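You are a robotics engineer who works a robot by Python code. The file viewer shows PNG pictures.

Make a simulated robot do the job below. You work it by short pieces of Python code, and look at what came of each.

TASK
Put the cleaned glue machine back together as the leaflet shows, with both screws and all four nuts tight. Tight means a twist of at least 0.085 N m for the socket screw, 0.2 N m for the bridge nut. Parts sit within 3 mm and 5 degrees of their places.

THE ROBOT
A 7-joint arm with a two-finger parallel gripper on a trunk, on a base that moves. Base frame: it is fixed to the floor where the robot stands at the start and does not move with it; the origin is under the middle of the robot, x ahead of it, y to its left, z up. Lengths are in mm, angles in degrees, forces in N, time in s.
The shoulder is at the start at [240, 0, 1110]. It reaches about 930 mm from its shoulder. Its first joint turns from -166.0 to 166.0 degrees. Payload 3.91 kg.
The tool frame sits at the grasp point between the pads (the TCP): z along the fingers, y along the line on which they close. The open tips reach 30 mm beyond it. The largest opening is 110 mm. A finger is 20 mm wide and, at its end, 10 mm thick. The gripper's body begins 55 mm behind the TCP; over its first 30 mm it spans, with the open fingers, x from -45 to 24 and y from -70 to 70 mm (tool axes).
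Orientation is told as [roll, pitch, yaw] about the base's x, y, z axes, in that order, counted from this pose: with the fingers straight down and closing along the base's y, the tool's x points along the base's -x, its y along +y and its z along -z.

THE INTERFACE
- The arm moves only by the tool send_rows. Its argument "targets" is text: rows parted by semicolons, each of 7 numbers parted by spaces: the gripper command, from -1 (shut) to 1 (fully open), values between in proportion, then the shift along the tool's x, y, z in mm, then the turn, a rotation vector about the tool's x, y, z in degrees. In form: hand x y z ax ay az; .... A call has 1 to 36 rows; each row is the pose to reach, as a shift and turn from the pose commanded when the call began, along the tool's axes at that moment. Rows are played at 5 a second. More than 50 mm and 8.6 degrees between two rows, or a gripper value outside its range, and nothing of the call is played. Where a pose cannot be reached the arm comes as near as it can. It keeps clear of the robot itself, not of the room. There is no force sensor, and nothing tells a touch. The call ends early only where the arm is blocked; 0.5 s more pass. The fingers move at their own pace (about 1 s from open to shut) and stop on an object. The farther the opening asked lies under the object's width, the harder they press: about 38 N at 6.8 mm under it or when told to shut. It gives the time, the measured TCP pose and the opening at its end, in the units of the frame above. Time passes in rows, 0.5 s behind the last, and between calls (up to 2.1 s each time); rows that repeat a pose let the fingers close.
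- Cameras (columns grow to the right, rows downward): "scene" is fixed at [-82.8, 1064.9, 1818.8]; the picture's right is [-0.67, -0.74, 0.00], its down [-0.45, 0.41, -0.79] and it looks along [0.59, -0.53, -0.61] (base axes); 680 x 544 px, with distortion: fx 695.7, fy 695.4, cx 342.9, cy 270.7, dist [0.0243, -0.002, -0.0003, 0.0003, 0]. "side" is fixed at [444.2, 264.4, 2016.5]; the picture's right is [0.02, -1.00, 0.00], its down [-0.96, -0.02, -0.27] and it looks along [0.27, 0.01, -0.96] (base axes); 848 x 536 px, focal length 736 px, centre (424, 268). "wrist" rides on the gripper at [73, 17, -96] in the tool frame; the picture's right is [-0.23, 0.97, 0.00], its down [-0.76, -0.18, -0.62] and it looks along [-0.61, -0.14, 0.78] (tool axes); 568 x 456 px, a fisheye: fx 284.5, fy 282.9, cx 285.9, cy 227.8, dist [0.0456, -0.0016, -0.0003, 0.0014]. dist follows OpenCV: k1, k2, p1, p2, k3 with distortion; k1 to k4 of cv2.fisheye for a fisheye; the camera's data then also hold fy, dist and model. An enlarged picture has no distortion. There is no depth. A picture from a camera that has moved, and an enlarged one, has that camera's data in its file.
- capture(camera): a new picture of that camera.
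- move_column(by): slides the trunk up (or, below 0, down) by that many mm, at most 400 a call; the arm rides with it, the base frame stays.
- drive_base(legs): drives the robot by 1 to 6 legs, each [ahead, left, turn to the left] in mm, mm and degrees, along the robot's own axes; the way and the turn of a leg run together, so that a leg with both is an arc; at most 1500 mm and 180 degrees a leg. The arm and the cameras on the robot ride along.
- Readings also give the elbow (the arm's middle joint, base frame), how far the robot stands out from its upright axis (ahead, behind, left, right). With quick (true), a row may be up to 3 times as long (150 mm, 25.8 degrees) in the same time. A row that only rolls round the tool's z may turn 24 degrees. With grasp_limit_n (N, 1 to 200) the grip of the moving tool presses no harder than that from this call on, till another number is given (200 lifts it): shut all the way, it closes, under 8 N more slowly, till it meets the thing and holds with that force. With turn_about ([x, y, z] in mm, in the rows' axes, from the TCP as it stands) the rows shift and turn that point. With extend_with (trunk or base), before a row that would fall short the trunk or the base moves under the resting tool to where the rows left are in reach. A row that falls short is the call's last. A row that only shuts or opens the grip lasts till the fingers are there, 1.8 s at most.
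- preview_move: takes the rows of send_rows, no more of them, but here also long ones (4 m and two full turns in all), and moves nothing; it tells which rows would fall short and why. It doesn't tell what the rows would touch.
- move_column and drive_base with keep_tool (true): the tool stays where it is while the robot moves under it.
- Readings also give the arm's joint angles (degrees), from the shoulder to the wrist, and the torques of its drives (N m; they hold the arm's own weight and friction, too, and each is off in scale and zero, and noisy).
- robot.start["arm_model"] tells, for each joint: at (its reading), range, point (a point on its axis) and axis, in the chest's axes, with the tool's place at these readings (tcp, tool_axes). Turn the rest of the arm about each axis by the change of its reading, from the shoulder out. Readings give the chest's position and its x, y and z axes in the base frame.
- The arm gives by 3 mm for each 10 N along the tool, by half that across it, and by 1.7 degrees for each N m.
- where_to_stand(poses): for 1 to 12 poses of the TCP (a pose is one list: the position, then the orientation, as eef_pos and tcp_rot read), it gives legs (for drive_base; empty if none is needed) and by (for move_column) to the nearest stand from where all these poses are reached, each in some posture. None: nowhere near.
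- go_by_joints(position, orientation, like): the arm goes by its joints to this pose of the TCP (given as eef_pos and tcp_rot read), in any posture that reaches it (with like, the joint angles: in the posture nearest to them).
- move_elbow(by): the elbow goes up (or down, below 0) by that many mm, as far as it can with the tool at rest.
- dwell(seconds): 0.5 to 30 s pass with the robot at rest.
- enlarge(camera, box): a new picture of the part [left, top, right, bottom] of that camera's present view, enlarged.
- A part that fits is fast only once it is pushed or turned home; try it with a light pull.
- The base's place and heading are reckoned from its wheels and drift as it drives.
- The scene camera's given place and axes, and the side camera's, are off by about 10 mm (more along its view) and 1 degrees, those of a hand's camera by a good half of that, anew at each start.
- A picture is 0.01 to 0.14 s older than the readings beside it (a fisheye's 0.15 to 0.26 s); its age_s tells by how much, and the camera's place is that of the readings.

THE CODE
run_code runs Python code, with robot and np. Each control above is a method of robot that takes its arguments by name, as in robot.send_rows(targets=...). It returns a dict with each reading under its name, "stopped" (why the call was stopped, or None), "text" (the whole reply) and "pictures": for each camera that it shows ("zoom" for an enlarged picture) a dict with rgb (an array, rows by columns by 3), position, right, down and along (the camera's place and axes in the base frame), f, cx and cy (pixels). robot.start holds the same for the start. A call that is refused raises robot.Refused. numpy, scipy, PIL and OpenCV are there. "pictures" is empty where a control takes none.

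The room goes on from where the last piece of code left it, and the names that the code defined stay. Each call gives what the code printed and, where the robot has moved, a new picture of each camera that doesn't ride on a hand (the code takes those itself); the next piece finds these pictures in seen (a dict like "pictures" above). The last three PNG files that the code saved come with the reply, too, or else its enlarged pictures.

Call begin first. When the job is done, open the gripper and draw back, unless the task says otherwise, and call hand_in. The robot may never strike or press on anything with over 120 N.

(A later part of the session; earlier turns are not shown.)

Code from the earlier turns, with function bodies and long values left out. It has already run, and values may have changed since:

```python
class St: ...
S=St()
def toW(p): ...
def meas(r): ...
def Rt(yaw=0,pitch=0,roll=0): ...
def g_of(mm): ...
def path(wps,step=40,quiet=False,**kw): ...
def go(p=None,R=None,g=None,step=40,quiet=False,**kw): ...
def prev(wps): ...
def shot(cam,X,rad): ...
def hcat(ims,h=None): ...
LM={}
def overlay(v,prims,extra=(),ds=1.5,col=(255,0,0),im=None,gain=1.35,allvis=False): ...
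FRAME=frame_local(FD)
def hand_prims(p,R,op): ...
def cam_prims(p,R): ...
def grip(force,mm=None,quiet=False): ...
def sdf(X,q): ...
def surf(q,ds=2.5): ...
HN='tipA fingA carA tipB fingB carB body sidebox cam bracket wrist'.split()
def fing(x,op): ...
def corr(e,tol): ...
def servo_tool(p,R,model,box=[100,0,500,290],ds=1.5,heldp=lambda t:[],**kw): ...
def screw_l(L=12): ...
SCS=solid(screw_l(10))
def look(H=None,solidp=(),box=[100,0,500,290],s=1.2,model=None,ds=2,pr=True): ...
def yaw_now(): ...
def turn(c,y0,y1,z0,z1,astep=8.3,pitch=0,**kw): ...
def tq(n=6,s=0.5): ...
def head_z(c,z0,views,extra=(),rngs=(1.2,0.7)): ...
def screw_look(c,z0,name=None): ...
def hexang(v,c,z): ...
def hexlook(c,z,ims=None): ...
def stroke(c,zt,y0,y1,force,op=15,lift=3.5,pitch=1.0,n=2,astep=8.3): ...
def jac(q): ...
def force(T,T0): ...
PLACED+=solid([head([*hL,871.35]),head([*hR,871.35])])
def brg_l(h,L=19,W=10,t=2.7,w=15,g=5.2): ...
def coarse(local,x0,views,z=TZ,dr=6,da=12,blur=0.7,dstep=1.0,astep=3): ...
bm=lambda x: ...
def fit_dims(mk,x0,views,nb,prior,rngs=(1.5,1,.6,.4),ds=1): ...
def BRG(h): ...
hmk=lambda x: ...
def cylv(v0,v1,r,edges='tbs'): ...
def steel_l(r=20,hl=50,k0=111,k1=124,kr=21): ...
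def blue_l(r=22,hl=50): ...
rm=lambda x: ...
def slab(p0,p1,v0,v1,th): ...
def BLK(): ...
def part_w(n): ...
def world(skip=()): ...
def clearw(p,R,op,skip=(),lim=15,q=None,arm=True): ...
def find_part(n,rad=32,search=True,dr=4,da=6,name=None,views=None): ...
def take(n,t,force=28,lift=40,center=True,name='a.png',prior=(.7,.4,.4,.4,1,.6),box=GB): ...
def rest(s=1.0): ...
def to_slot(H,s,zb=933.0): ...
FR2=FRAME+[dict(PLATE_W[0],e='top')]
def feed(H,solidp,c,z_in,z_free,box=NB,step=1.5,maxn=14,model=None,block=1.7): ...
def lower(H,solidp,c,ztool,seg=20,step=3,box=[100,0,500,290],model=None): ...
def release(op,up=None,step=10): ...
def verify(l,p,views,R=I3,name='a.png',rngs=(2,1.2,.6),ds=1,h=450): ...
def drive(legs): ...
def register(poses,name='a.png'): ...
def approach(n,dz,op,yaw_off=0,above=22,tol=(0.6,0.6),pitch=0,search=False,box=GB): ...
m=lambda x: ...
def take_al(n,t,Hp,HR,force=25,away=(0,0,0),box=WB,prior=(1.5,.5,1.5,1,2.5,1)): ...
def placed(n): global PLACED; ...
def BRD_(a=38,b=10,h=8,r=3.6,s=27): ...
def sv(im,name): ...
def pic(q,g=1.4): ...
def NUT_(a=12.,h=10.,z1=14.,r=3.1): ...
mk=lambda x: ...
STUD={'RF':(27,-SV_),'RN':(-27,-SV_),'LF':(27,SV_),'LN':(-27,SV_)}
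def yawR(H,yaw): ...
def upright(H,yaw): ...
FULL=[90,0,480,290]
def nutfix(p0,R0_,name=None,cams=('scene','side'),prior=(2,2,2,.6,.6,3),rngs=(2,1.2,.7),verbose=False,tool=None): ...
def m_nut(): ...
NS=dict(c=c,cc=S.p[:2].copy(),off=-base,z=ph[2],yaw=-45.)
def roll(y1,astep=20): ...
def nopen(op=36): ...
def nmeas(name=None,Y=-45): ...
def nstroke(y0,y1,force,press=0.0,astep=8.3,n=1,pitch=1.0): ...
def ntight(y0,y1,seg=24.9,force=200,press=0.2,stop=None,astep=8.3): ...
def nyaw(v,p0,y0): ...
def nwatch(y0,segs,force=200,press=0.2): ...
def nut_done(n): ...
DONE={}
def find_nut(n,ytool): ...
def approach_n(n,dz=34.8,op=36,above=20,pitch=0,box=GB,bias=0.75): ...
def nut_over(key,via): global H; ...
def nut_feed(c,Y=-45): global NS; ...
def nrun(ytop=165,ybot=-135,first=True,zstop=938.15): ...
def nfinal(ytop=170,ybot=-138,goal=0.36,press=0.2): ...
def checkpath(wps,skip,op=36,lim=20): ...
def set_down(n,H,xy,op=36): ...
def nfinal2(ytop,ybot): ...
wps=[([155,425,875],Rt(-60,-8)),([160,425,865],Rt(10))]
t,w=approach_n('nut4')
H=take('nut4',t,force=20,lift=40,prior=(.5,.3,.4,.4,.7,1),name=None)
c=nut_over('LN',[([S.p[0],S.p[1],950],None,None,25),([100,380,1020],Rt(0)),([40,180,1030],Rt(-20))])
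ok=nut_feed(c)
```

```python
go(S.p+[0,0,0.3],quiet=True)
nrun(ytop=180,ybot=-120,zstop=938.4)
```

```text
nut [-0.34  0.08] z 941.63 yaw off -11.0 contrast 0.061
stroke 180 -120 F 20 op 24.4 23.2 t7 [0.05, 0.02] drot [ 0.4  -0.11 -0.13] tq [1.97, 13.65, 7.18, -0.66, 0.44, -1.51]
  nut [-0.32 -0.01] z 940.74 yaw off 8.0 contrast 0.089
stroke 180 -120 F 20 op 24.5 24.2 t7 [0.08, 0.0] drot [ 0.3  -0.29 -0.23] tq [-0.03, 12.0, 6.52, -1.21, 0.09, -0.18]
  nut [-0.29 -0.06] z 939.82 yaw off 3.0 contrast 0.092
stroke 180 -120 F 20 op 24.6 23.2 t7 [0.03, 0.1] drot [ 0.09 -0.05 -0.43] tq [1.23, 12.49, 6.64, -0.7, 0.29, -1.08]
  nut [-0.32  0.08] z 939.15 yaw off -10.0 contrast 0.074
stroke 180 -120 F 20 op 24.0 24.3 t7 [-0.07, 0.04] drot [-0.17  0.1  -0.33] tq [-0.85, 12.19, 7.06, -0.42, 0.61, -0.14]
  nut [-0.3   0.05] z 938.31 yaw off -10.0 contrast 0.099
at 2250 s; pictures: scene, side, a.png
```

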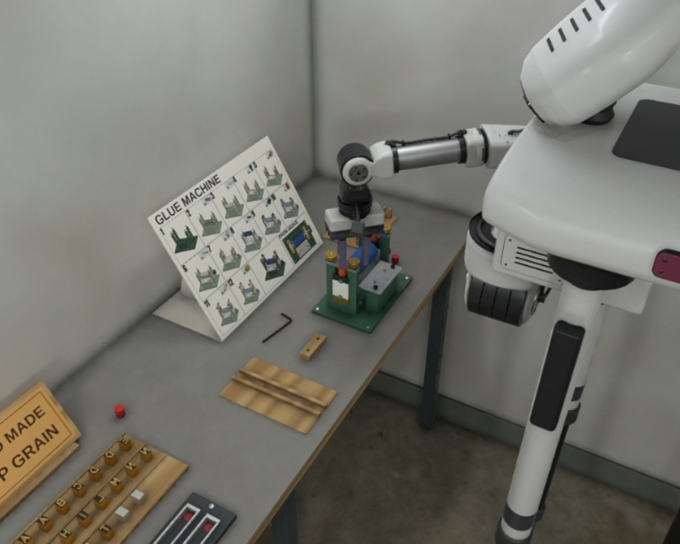

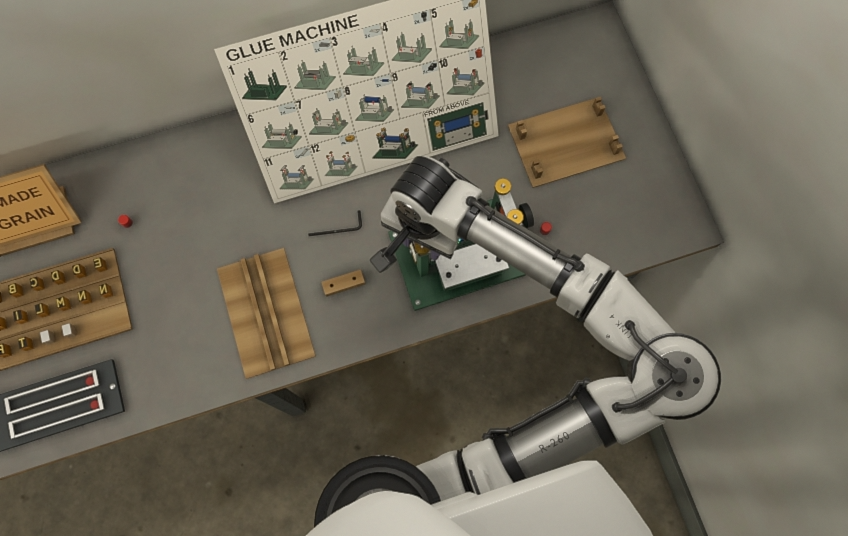

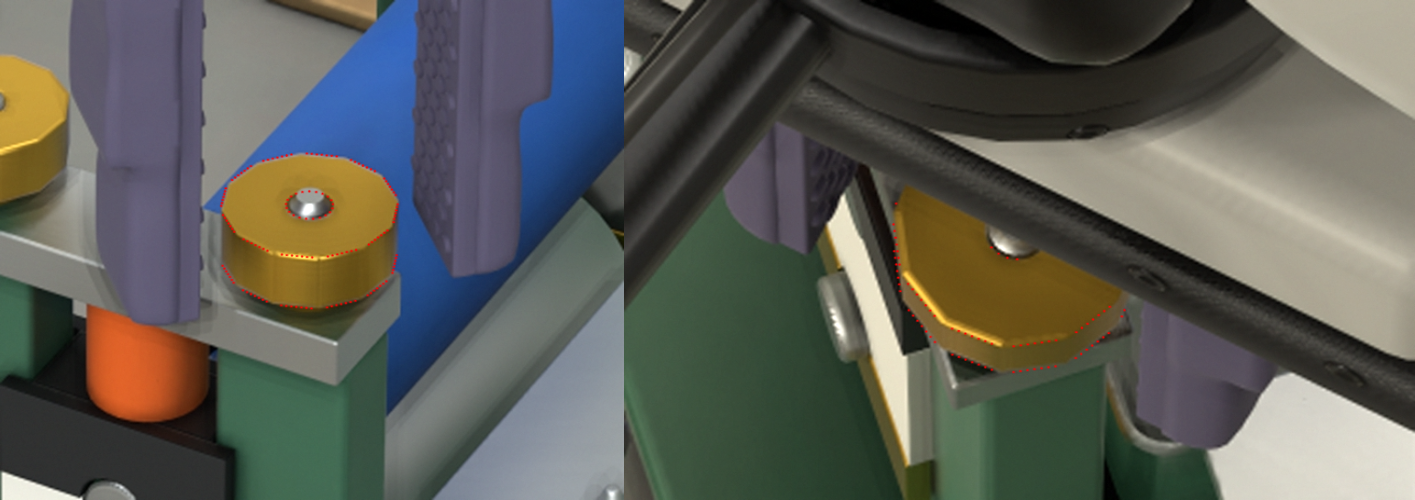

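```python
print(S.last['joint angles'],toW(S.last['elbow']))
res=nfinal2(185,-120)
a,vs=nmeas('a.png')
```

```text
[88.4, 101.2, -88.0, 125.8, 100.6, -84.8, 82.1] [-334.98 -113.29 1203.54]
open: nut yaw 169.2 hand 170.0
  hand 157.2 nut 163.4 t7 0.0 op 22.7 moved 5.8
  hand 145.2 nut 151.5 t7 0.07 op 22.7 moved 11.9
  hand 121.2 nut 127.5 t7 -0.03 op 22.7 moved None
  hand 97.2 nut 103.5 t7 -0.06 op 22.7 moved None
  hand 73.2 nut 79.5 t7 0.05 op 22.7 moved None
  hand 49.2 nut 55.5 t7 0.03 op 22.7 moved None
  hand 25.2 nut 31.5 t7 -0.01 op 22.7 moved None
  hand 1.2 nut 7.5 t7 0.09 op 22.7 moved None
  hand -22.8 nut -16.5 t7 0.2 op 22.7 moved None
  hand -34.8 nut -27.4 t7 0.13 op 22.7 moved 10.9
  hand -46.8 nut -39.5 t7 0.2 op 22.7 moved 12.1
  hand -58.8 nut -51.1 t7 0.2 op 22.7 moved 11.6
  hand -70.8 nut -62.6 t7 0.12 op 22.7 moved 11.5
  hand -82.8 nut -74.6 t7 0.25 op 22.7 moved 12.0
  hand -94.8 nut -86.9 t7 0.23 op 22.7 moved 12.2
  hand -106.8 nut -98.1 t7 0.26 op 22.8 moved 11.2
  hand -118.8 nut -109.8 t7 0.35 op 22.8 moved 11.7
range open: nut yaw -109.6
open: nut yaw 160.3 hand 160.35865884603493
  hand 148.3 nut 157.1 t7 0.39 op 23.0 moved 3.2
slip open: nut yaw 156.9
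  nut [-0.24 -0.08] z 937.63 yaw off 1.0 contrast 0.082
at 2296 s; pictures: scene, side, b.png, a.png
```

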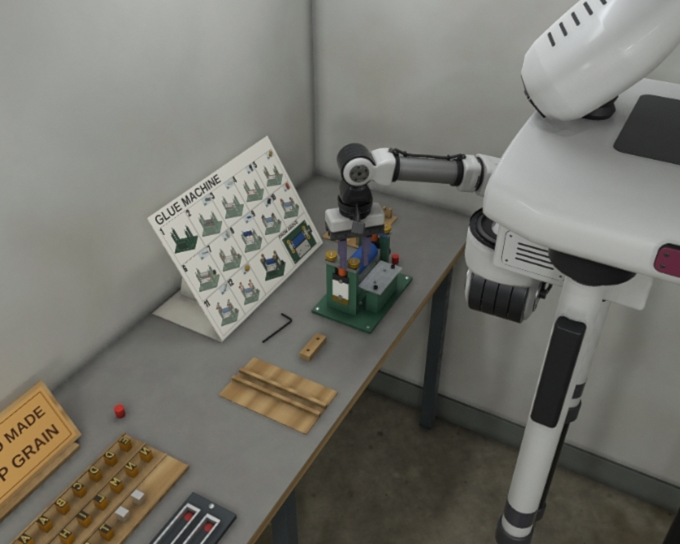

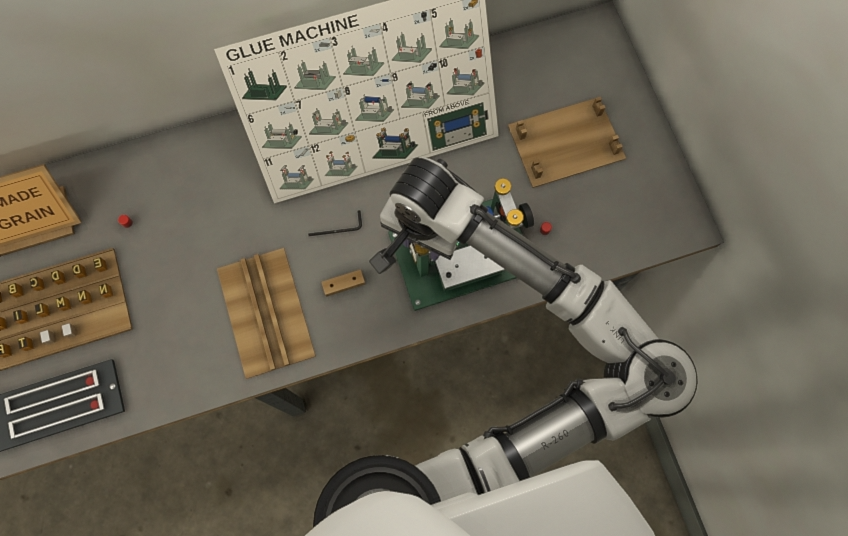

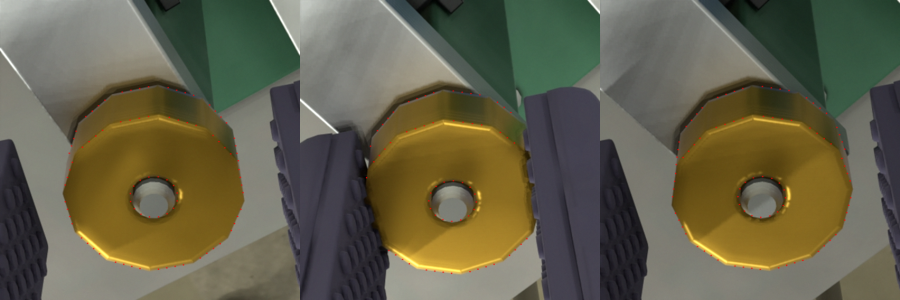

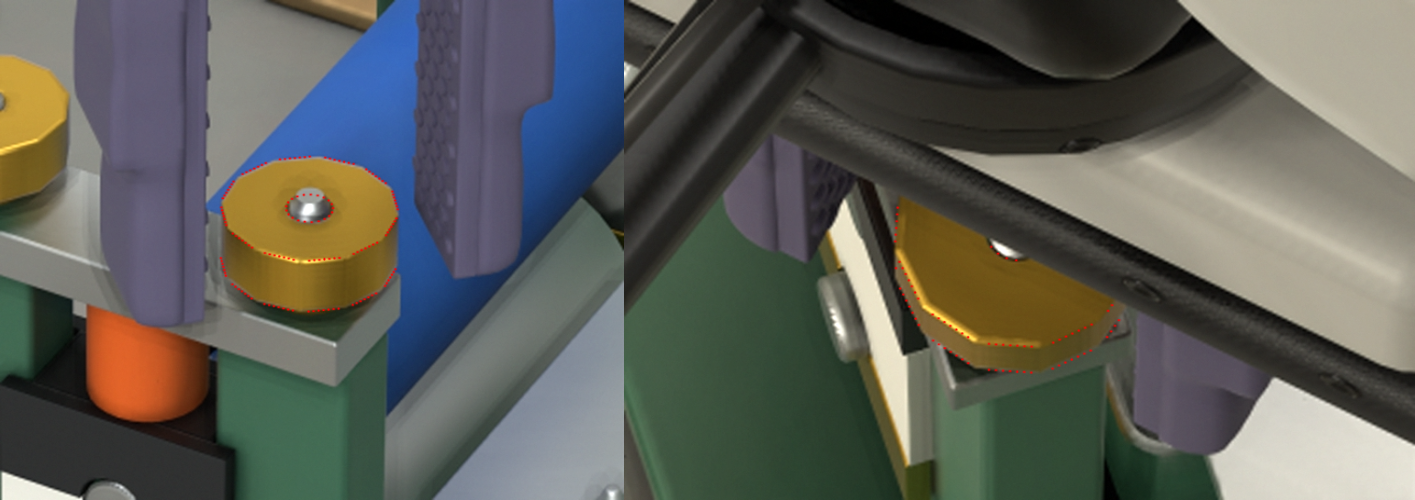

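```python
out=nwatch(NS['yaw']-150,[12,12,12])
nut_done('nut4')
def revisit(key,segs=(10,10)):
    global NS
    path([(S.p+[0,0,14],None,None,4),([S.p[0],S.p[1],1010],None,None,20)],quiet=True)
    NS=dict(DONE[tuple(STUD[key])]); y0=(NS['yaw']+15)%30-15; roll(y0); zt=NS['z']+NS['off']
    path([([*NS['cc'],1010],None,None,25),([*NS['cc'],zt+17],None,None,10)],quiet=True)
    t,w=look(box=FULL,ds=2)
    e=np.array(NS['c'])-t[0][:2]; print(key,'xy err',e)
    if np.abs(e).max()>1.2: NS['cc']=NS['cc']+0.6*e
    go([*NS['cc'],zt],step=3,quiet=True)
    out=nwatch(y0,list(segs)); DONE[tuple(STUD[key])]=dict(NS); return out
out=revisit('LF')
out=revisit('RF')
```

```text
open: nut yaw 7.3
  hand -5.1 nut -4.4 moved 11.7 of 12 t7 [0.33, 0.27, 0.21] op 23.7
  hand -17.1 nut -16.2 moved 11.8 of 12 t7 [0.48, 0.26, 0.14] op 23.7
  hand -29.1 nut -17.6 moved 1.3 of 12 t7 [0.27, 0.18, 0.07] op 24.0
open: nut yaw -17.3
tool [ 26.8   75.99 989.52] dev [-0.71  0.45  0.86] drot [ 0.03  0.16 -0.17] op 36.3
LF xy err [ 0.2  -0.92]
open: nut yaw -5.5
  hand -15.6 nut -14.8 moved 9.3 of 10 t7 [0.47, 0.26, 0.15] op 23.5
  hand -25.6 nut -17.3 moved 2.5 of 10 t7 [0.32, 0.21, 0.17] op 24.2
open: nut yaw -17.2
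tool [ 26.8  -76.25 989.26] dev [-0.79 -1.36 -0.15] drot [-0.03 -0.02 -0.26] op 36.0
RF xy err [0.2  1.18]
open: nut yaw -3.2
  hand -13.3 nut -4.1 moved 0.8 of 10 t7 [0.46, 0.28, 0.16] op 22.6
  hand -23.3 nut -12.7 moved 8.7 of 10 t7 [0.51, 0.29, 0.23] op 23.2
open: nut yaw -12.6
at 2344 s; pictures: scene, side, a.png
```

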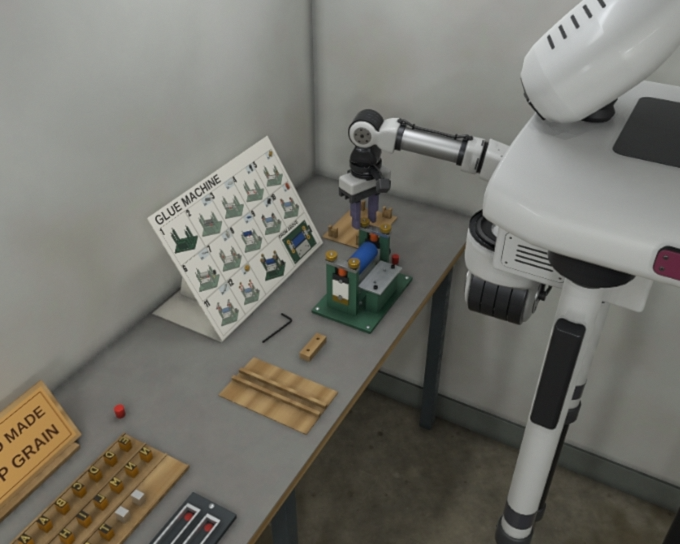

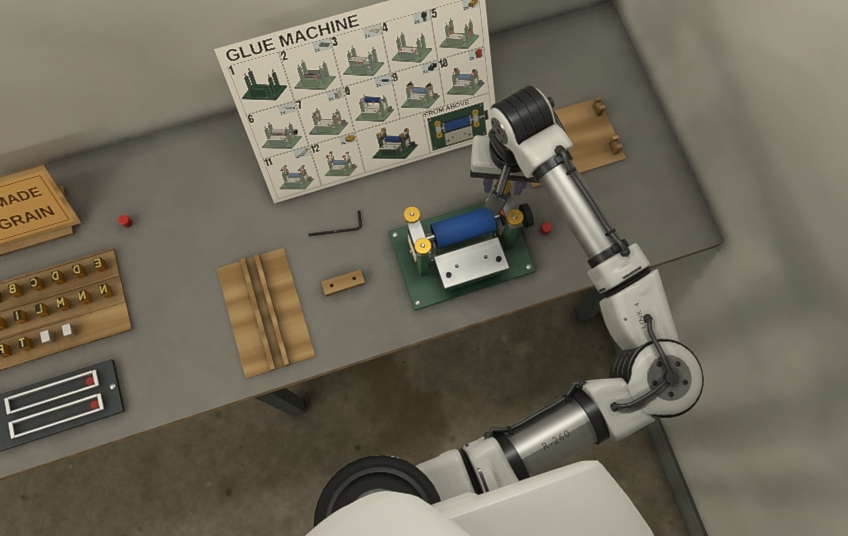

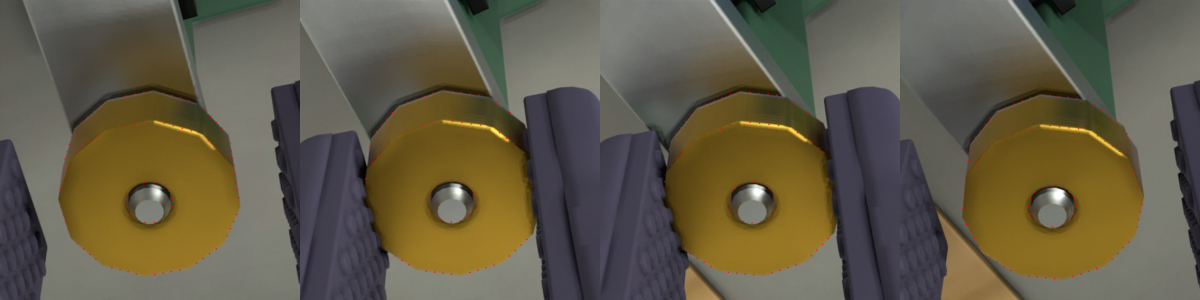

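```python
path([(S.p+[0,0,14],None,None,4),([S.p[0],S.p[1],1020],None,None,20)],quiet=True); roll(0)
for q in PLACED:
    if q['t']=='c' and q['c'][0]<-35: print(q['t'],q['c'],q['h'])
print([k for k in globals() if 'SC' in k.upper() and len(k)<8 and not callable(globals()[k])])
print({k:np.round(v,2) for k,v in LM.items()})
```

```text
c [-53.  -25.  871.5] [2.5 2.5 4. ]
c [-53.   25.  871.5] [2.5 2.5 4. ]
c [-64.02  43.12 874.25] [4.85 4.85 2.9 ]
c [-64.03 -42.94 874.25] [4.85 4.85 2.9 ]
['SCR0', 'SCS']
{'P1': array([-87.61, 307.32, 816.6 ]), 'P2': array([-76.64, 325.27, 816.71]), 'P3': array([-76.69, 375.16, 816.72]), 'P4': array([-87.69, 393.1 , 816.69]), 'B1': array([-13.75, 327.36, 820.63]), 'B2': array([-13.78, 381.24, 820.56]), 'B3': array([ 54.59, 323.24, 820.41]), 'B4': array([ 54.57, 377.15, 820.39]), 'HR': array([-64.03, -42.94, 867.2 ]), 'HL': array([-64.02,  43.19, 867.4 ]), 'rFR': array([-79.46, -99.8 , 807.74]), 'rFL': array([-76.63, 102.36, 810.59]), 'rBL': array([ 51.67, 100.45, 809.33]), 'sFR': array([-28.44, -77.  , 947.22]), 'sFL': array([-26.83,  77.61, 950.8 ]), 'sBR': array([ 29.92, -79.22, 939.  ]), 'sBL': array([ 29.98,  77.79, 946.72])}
at 2347 s; pictures: scene, side
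```

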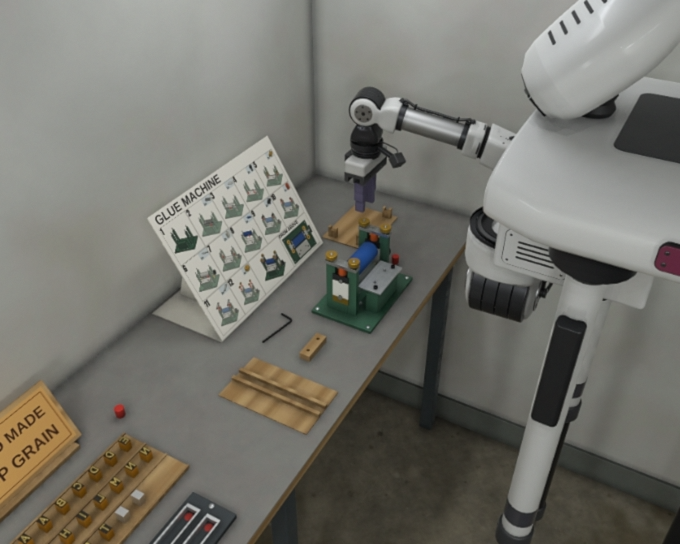

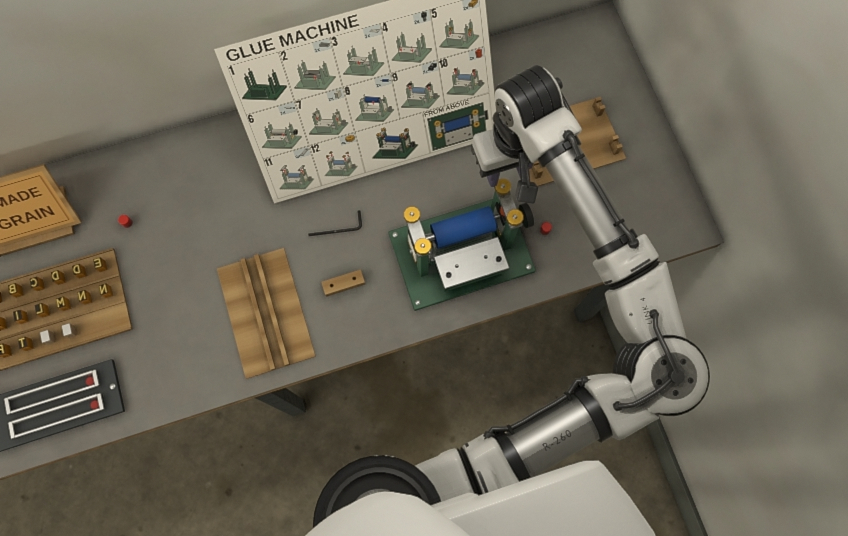

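```python
print(SCS if not isinstance(SCS,list) else [(q['c'],q['h']) for q in SCS])
for nm,cs in (('R',(-64.03,-42.94)),('L',(-64.02,43.12))):
    row=[]
    for yy in range(-120,181,15):
        Rg=Rt(yy); pg=np.array([*cs,903.0]); ds_=[]
        for nme,h in zip(HN,hand_prims(pg,Rg,15)+cam_prims(pg,Rg)):
            if nme.startswith('tip'): continue
            X=surf(h,2); ds_.append((min(sdf(X,s).min() for s in PLACED+FRAME if s['t']!='r' and s['c'][2]+s['h'].max()>885),nme))
        m=min(ds_); row.append(f"{yy}:{m[0]:.0f}{m[1][:4]}")
    print(nm,' '.join(row))
prev([([-64,-43,1010],Rt(0)),([-64,-43,903],)])
prev([([-64,43,1010],Rt(0)),([-64,43,903],)])
```

```text
[(array([0. , 0. , 2.9]), array([4.85, 4.85, 2.9 ])), (array([ 0.,  0., -5.]), array([2.9, 2.9, 5. ]))]
R -120:6body -105:6body -90:6body -75:7body -60:9side -45:9side -30:9side -15:9side 0:6body 15:6body 30:6body 45:6body 60:6body 75:6body 90:6body 105:7body 120:11body 135:13body 150:13body 165:9body 180:6body
L -120:11body -105:7body -90:6body -75:6body -60:6body -45:6body -30:6body -15:6body 0:6body 15:9body 30:9side 45:9side 60:9side 75:7body 90:6body 105:6body 120:6body 135:6body 150:6body 165:6body 180:6body
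every row is in reach
every row is in reach
at 2347 s; pictures: scene, side
```

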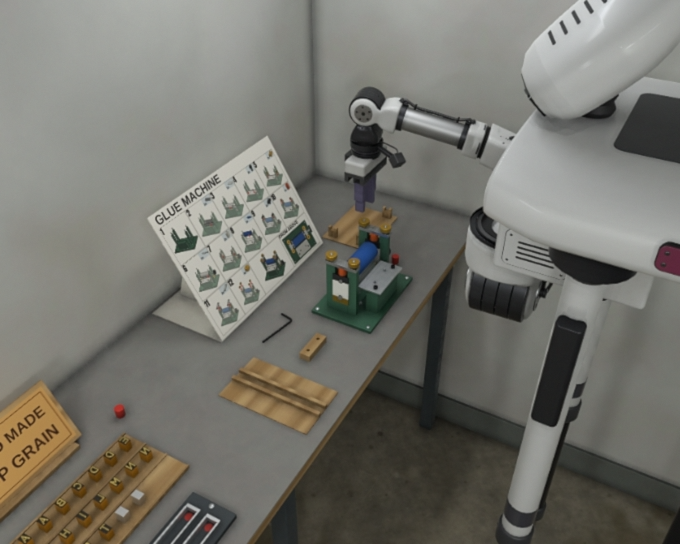

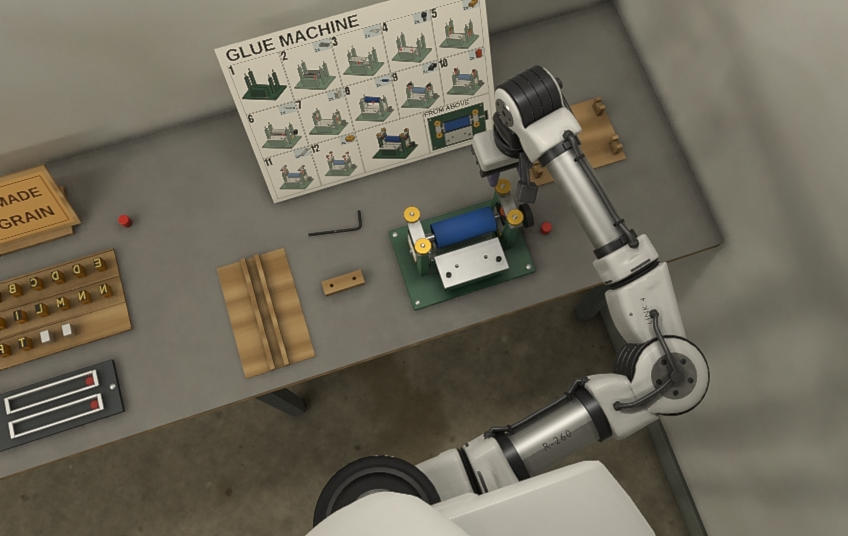

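```python
def sockpic(cs,t=None):
    v=shot('wrist',[*cs,877.1],9); v.pose()
    if t is not None: v.tool=t
    im=v.ortho(np.array([*cs,877.1]),7,0.04).astype(np.float32)
    return np.clip((im/90.)**0.75*255,0,255).astype(np.uint8)
def screw_go(cs,y0):
    path([([S.p[0],S.p[1],max(S.p[2],1015)],None,g_of(17),20),([cs[0],cs[1],1015],),],quiet=True,grasp_limit_n=25); roll(y0)
    path([([cs[0]+0.8,cs[1],940],None,None,15),([cs[0]+0.8,cs[1],918],None,None,8)],quiet=True)
    t,w=servo_tool([*cs,918],Rt(y0),FR2,box=FULL,ds=2,tol=0.6,zt=0.8)
    im=sockpic(cs,t)
    go(S.p+[0,0,-13.8],step=3,quiet=True)
    t,w=servo_tool([*cs,903.4],Rt(y0),FR2,box=FULL,ds=2,tol=0.5,zt=0.45)
    return im,t,w
cs=(-64.03,-42.94)
im0,t,w=screw_go(cs,95)
sv(hcat([im0,overlay(w,FR2,extra=PLACED,ds=2),pic(shot('scene',[*cs,915],60),1.3)],500),'a.png')
```

```text
err [-0.32 -0.27  0.44] [-0.28 -0.21  0.25]
  err [-0.4  -0.25 -1.06] [-0.26 -0.22  0.25]
  err [-0.22 -0.42 -0.07] [ 0.15  0.05 -0.32]
at 2358 s; pictures: scene, side, a.png
```

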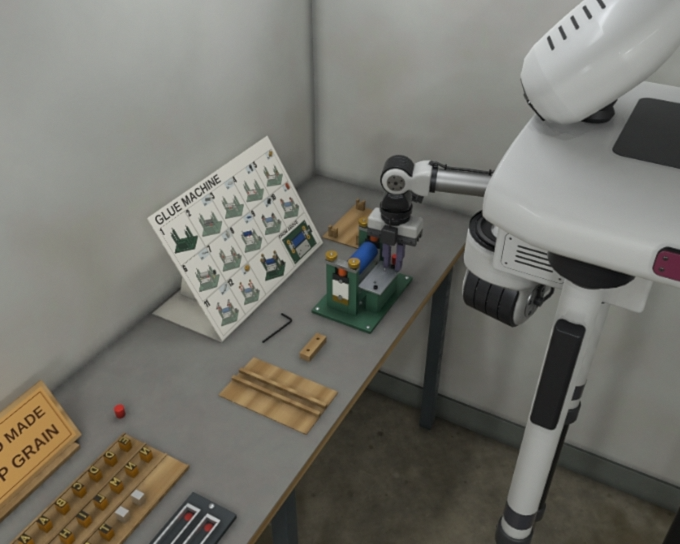

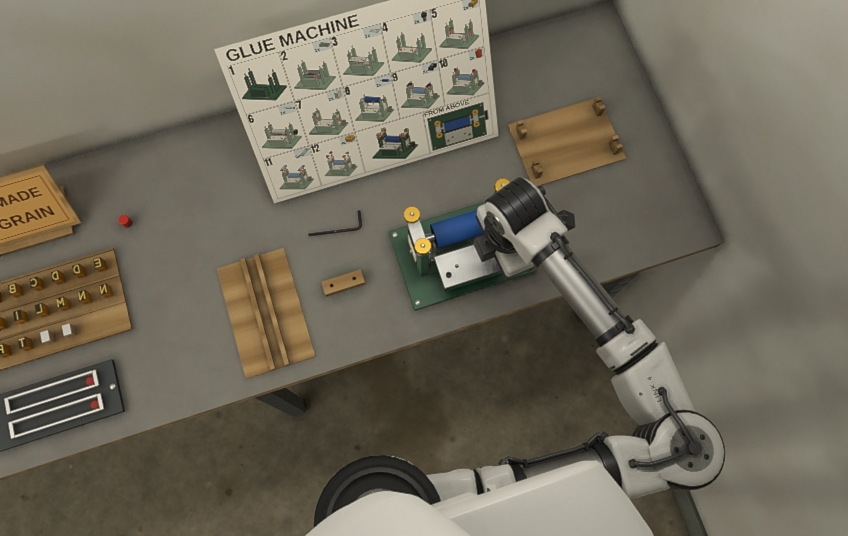

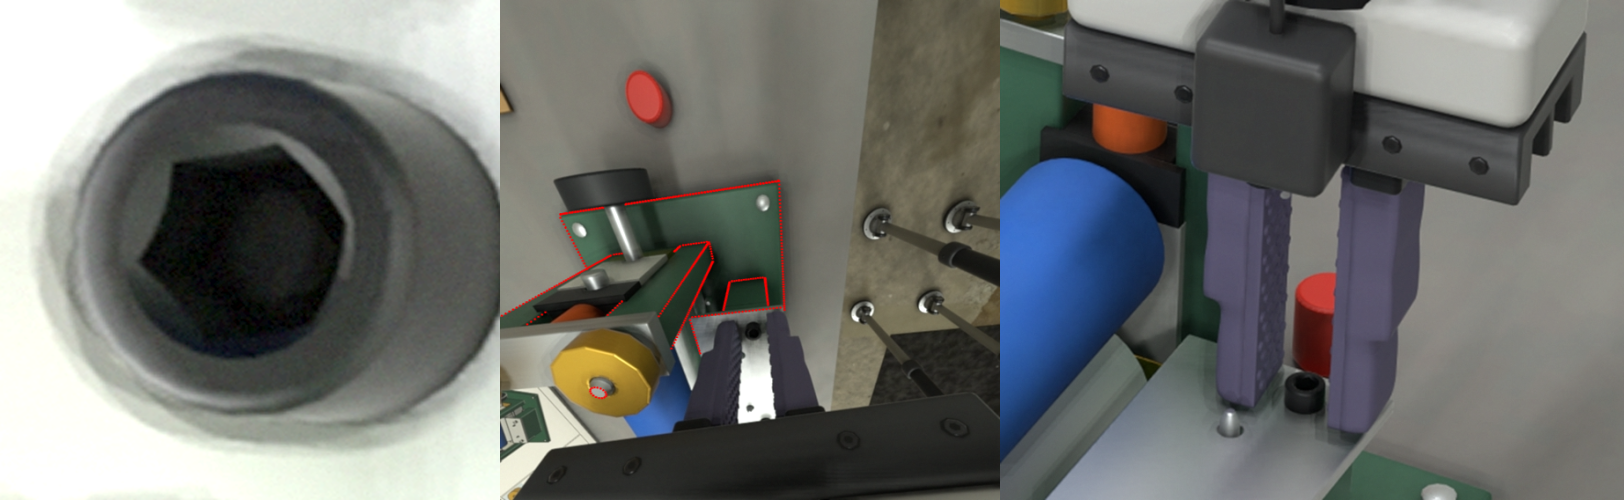

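```python
def screw_test(cs,y0,n=9,seg=8.0):
    cc=S.p[:2].copy(); zt=S.p[2]; S.yaw=y0
    base=np.mean([rest(0.5)['joint torques'][6] for i in range(6)])
    grip(7,quiet=True); grip(200,quiet=True); rest(0.5); T=[];O=[]; y=y0
    for i in range(n):
        r=turn(cc,y,y-seg,zt,zt); y-=seg; S.yaw=y; T.append(r['joint torques'][6]); O.append(r['opening'])
    print('base',round(base,3),'t7',T,'mean',round(np.mean(T[1:]),3),'op',O,S.last['joint torques'])
    path([(None,None,g_of(16)),(None,)],quiet=True); rest(0.5)
    path([(S.p+[0,0,14],None,None,3)],quiet=True); roll(y0)
    t,w=look(box=FULL,ds=2); return sockpic(cs,t),zt
im1,zt=screw_test(cs,95)
sv(hcat([im0,im1],450),'a.png')
```

```text
base 0.005 t7 [0.08, 0.02, 0.07, 0.04, -0.07, 0.07, 0.04, 0.11, 0.11] mean 0.049 op [9.1, 8.6, 8.7, 8.5, 8.4, 8.3, 8.3, 8.3, 8.7] [-0.17, 13.41, 8.36, 0.66, -0.03, -0.2, 0.11]
tool [-63.71 -43.4  917.52] dev [-0.08 -0.22  0.38] drot [ 0.06 -0.   -0.07] op 15.6
at 2374 s; pictures: scene, side, a.png
```

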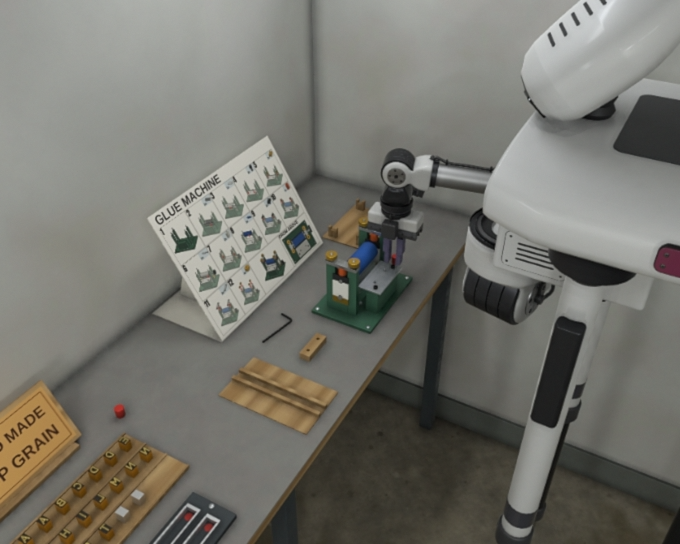

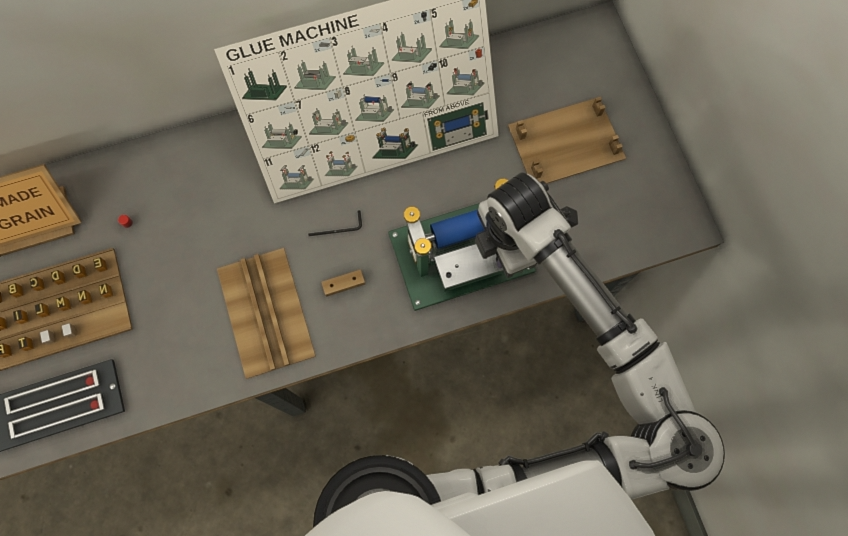

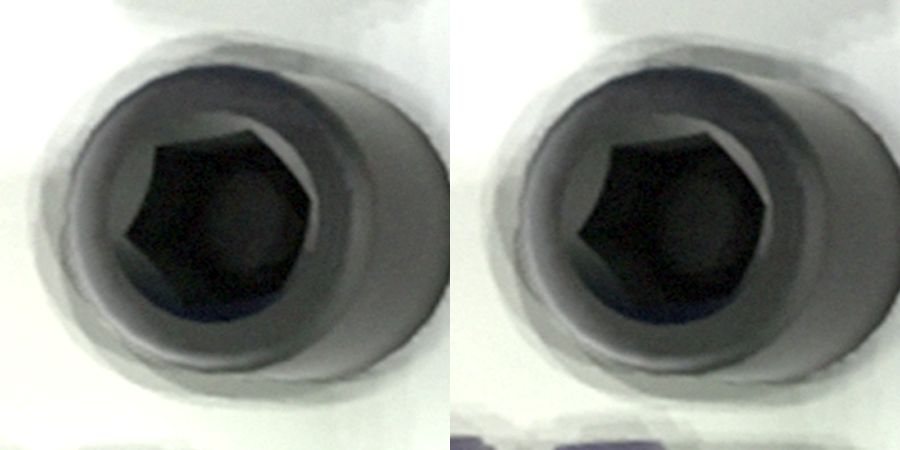

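```python
def screw_strokes(cs,y0,zt,cc,reps=3,segs=(24.9,24.9)):
    T=[];O=[]
    for k in range(reps):
        roll(y0); path([([cc[0],cc[1],zt],None,None,2.5),(None,),(None,)],quiet=True)
        grip(7,quiet=True); grip(200,quiet=True); rest(0.5); y=y0; O.append(S.last['opening'])
        for s in segs:
            r=turn(cc,y,y-s,zt,zt); y-=s; S.yaw=y; T.append(r['joint torques'][6]); O.append(r['opening'])
        tz=meas(S.last)[0][2]
        path([(None,None,g_of(16)),(None,)],quiet=True); rest(0.5)
    print('zt',round(zt,2),'meas z',round(tz,1),'t7',T,'mean',round(np.mean(T),3),'op',O,S.last['joint torques'])
    path([(S.p+[0,0,14],None,None,3)],quiet=True); roll(y0)
    t,w=look(box=FULL,ds=2); return sockpic(cs,t),T
cc=S.p[:2].copy()+[-0.15,0.25]
im2,T2=screw_strokes(cs,95,zt-1.2,cc)
a=robot.enlarge(camera='side',box=[385,10,445,70])['pictures']['zoom']['rgb']
sv(hcat([im1,im2,np.clip(a*1.3,0,255).astype(np.uint8)],520),'a.png')
```

```text
zt 901.94 meas z 900.9 t7 [0.08, 0.07, 0.14, 0.07, 0.09, 0.01] mean 0.077 op [8.3, 8.8, 8.4, 8.6, 8.6, 8.2, 8.6, 8.8, 8.4] [0.03, 13.66, 7.88, 1.75, -0.04, -0.17, 0.0]
tool [-64.34 -42.63 915.6 ] dev [-0.56  0.31 -0.35] drot [ 0.3   0.2  -0.25] op 16.4
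at 2403 s; pictures: scene, side, a.png
```

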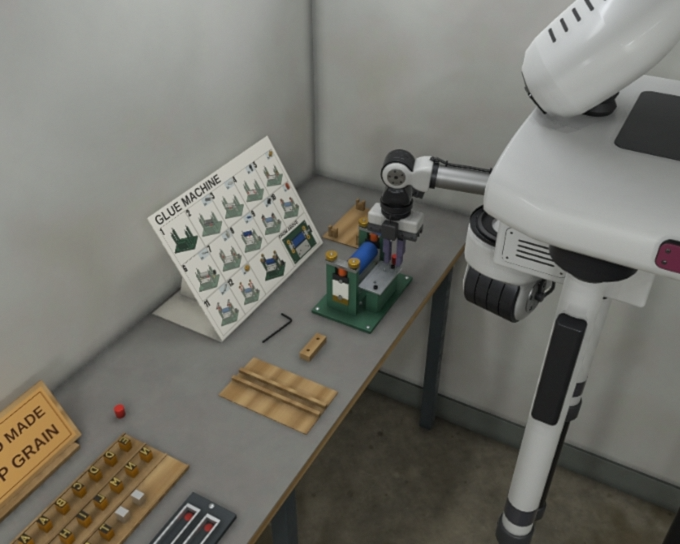

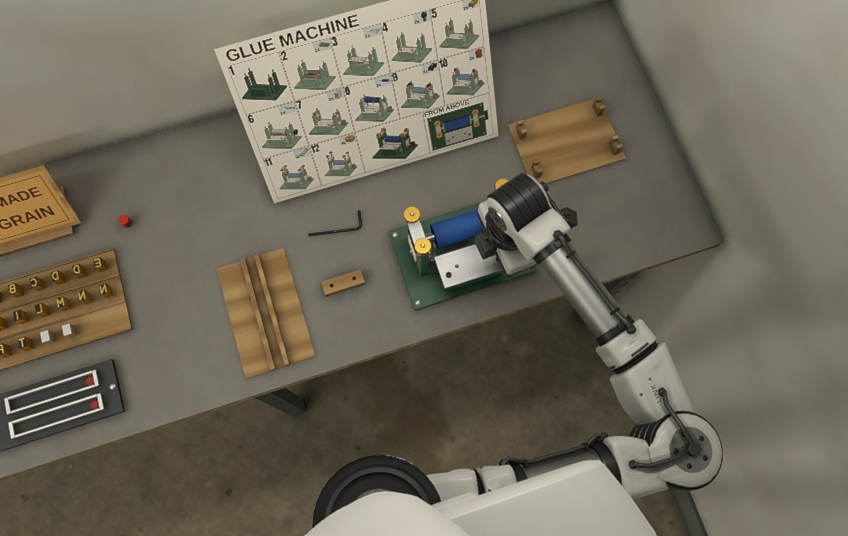

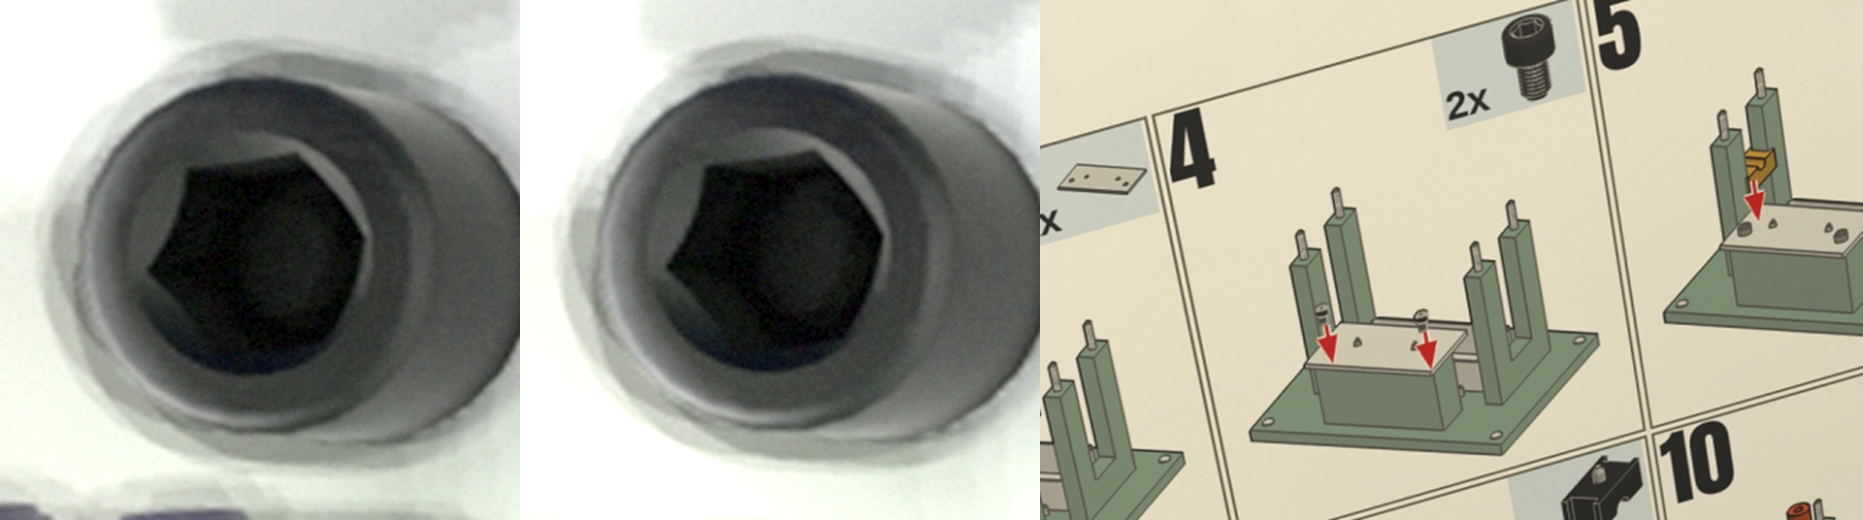

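```python
def screw_stats(cs,y0,zt,cc,reps=8,step=23.5,n=3):
    T=[];B=[];O=[]
    roll(y0); path([([cc[0],cc[1],zt],None,None,2.5),(None,),(None,)],quiet=True)
    for k in range(reps):
        roll(y0-n*step,astep=step+.01); B.append(S.last['joint torques'][6]); roll(y0); rest(0.5)
        grip(7,quiet=True); grip(200,quiet=True); rest(0.5)
        for j in range(n if k%2 else 1):
            roll(S.yaw-step*(1 if k%2 else n),astep=step+.01); T.append(S.last['joint torques'][6]); O.append(S.last['opening'])
        path([(None,None,g_of(16)),(None,)],quiet=True); rest(0.5); roll(y0)
    print('t7',T,'mean',np.mean(T).round(3),'+-',(np.std(T)/len(T)**.5).round(3),'\nfree',B,np.mean(B).round(3),'\nop',O)
    path([(S.p+[0,0,14],None,None,3)],quiet=True)
    t,w=look(box=FULL,ds=2); return sockpic(cs,t),T,B
im3,T3,B3=screw_stats(cs,95,zt-0.9,cc)
sv(hcat([im0,im2,im3],480),'a.png')
```

```text
t7 [0.06, -0.08, -0.01, 0.16, 0.03, -0.02, -0.02, 0.09, 0.02, 0.01, 0.0, 0.11, 0.06, 0.16, 0.04, 0.15] mean 0.048 +- 0.017 
free [0.02, -0.03, -0.03, -0.09, -0.01, -0.07, -0.01, -0.03] -0.031 
op [8.6, 8.7, 8.3, 8.5, 8.7, 8.6, 8.4, 8.4, 8.5, 8.5, 8.5, 8.5, 8.7, 8.6, 8.5, 8.4]
tool [-63.33 -42.73 915.49] dev [ 0.44  0.21 -0.75] drot [ 0.06 -0.04 -0.04] op 15.5
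at 2487 s; pictures: scene, side, a.png
```

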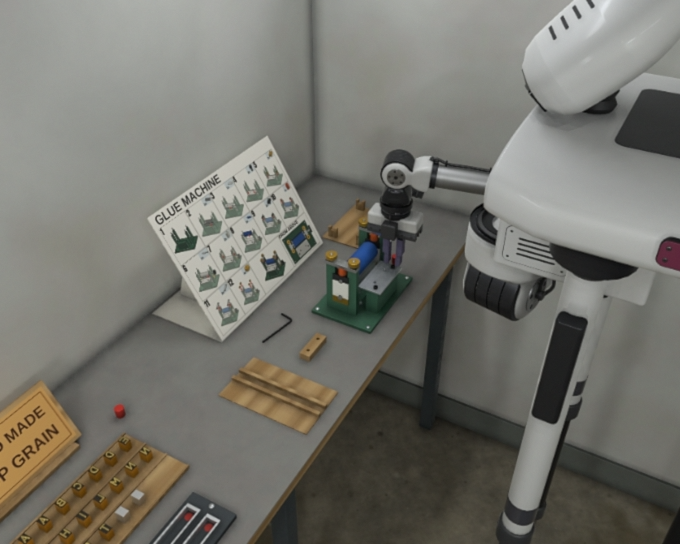

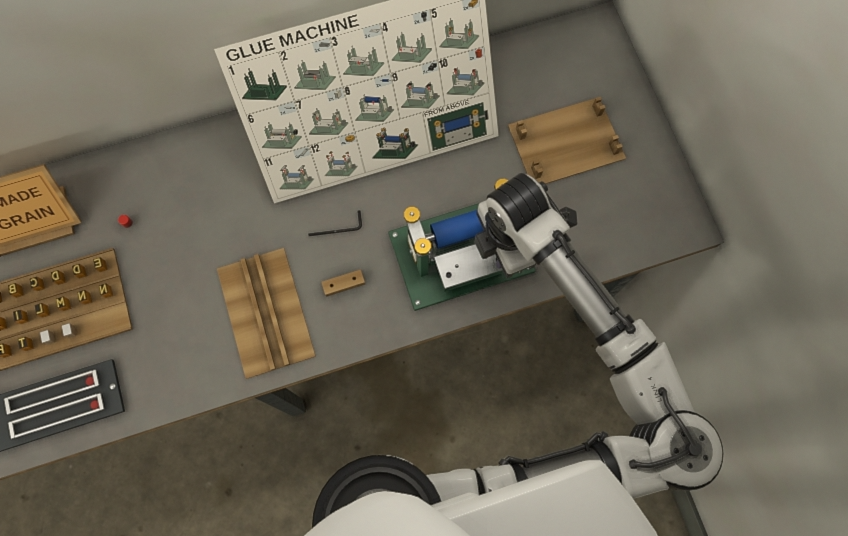

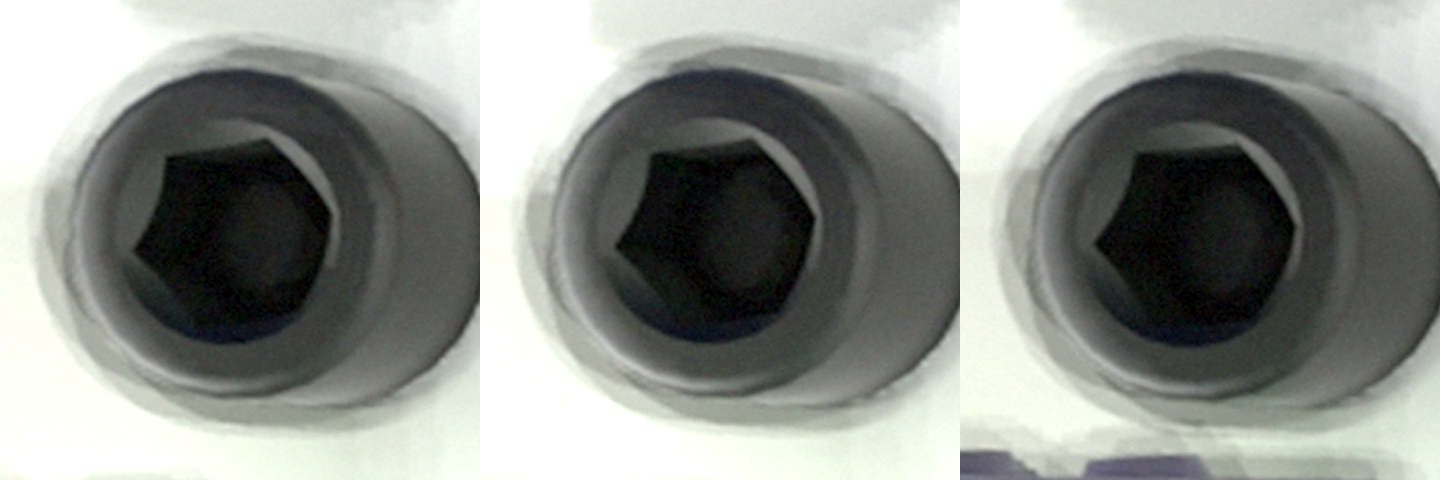

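```python
cs=(-64.02,43.12)
path([([S.p[0],S.p[1],1015],None,None,15)],quiet=True)
imL0,t,w=screw_go(cs,-24)
ccL=S.p[:2].copy(); ztL=S.p[2]-(t[0][2]-902.4)
sv(hcat([imL0,overlay(w,FR2,extra=PLACED,ds=2),pic(shot('scene',[*cs,915],60),1.3)],500),'a.png'); print(t[0],S.p,S.last['joint angles'])
```

```text
err [-0.49 -0.53  0.17] [-0.08  0.18 -0.01]
  err [-0.63 -0.1  -1.11] [-0.03  0.25 -0.01]
  err [-0.09  0.32  0.01] [-0.16 -0.39 -0.05]
[-63.93  42.8  903.39] [-63.85  43.02 903.09] [95.3, 92.0, -100.3, 128.6, 85.5, -80.9, 57.4]
at 2500 s; pictures: scene, side, a.png
```

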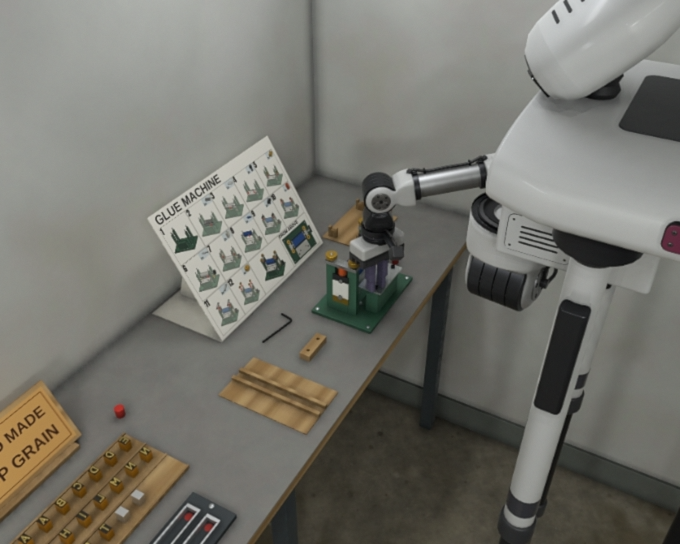

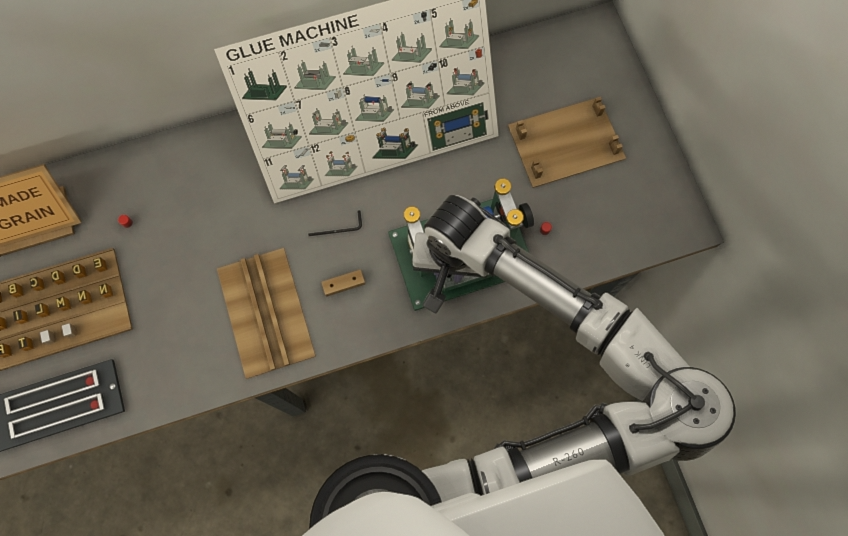

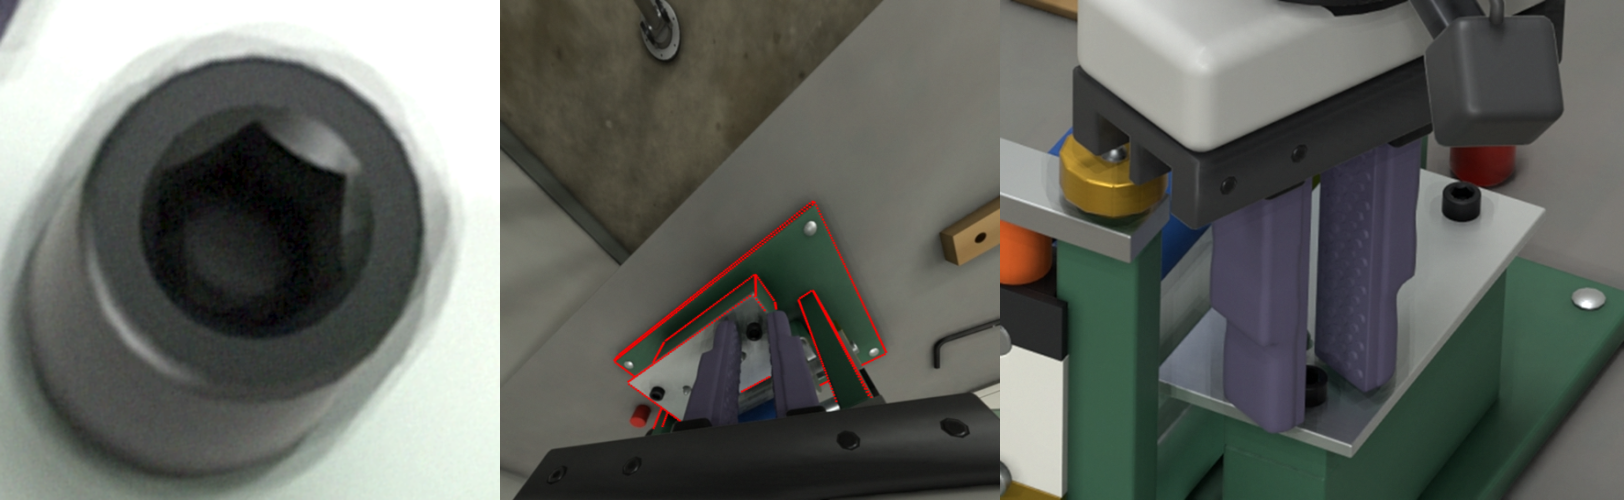

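```python
imL1,TL,BL=screw_stats(cs,-24,ztL,ccL,reps=8,step=23)
sv(hcat([imL0,imL1],480),'a.png')
```

```text
t7 [0.14, 0.02, 0.16, 0.09, 0.2, 0.14, -0.02, 0.13, 0.07, 0.13, 0.02, 0.21, -0.01, 0.17, 0.09, 0.16] mean 0.106 +- 0.018 
free [0.03, 0.01, -0.04, 0.02, 0.03, -0.04, 0.06, 0.02] 0.011 
op [8.8, 8.4, 8.3, 8.8, 8.1, 8.5, 8.4, 8.3, 8.5, 9.0, 9.0, 8.3, 8.5, 8.8, 8.8, 8.3]
tool [-63.6   42.94 916.  ] dev [ 0.25 -0.08 -0.11] drot [ 0.01 -0.16 -0.16] op 16.3
at 2586 s; pictures: scene, side, a.png
```

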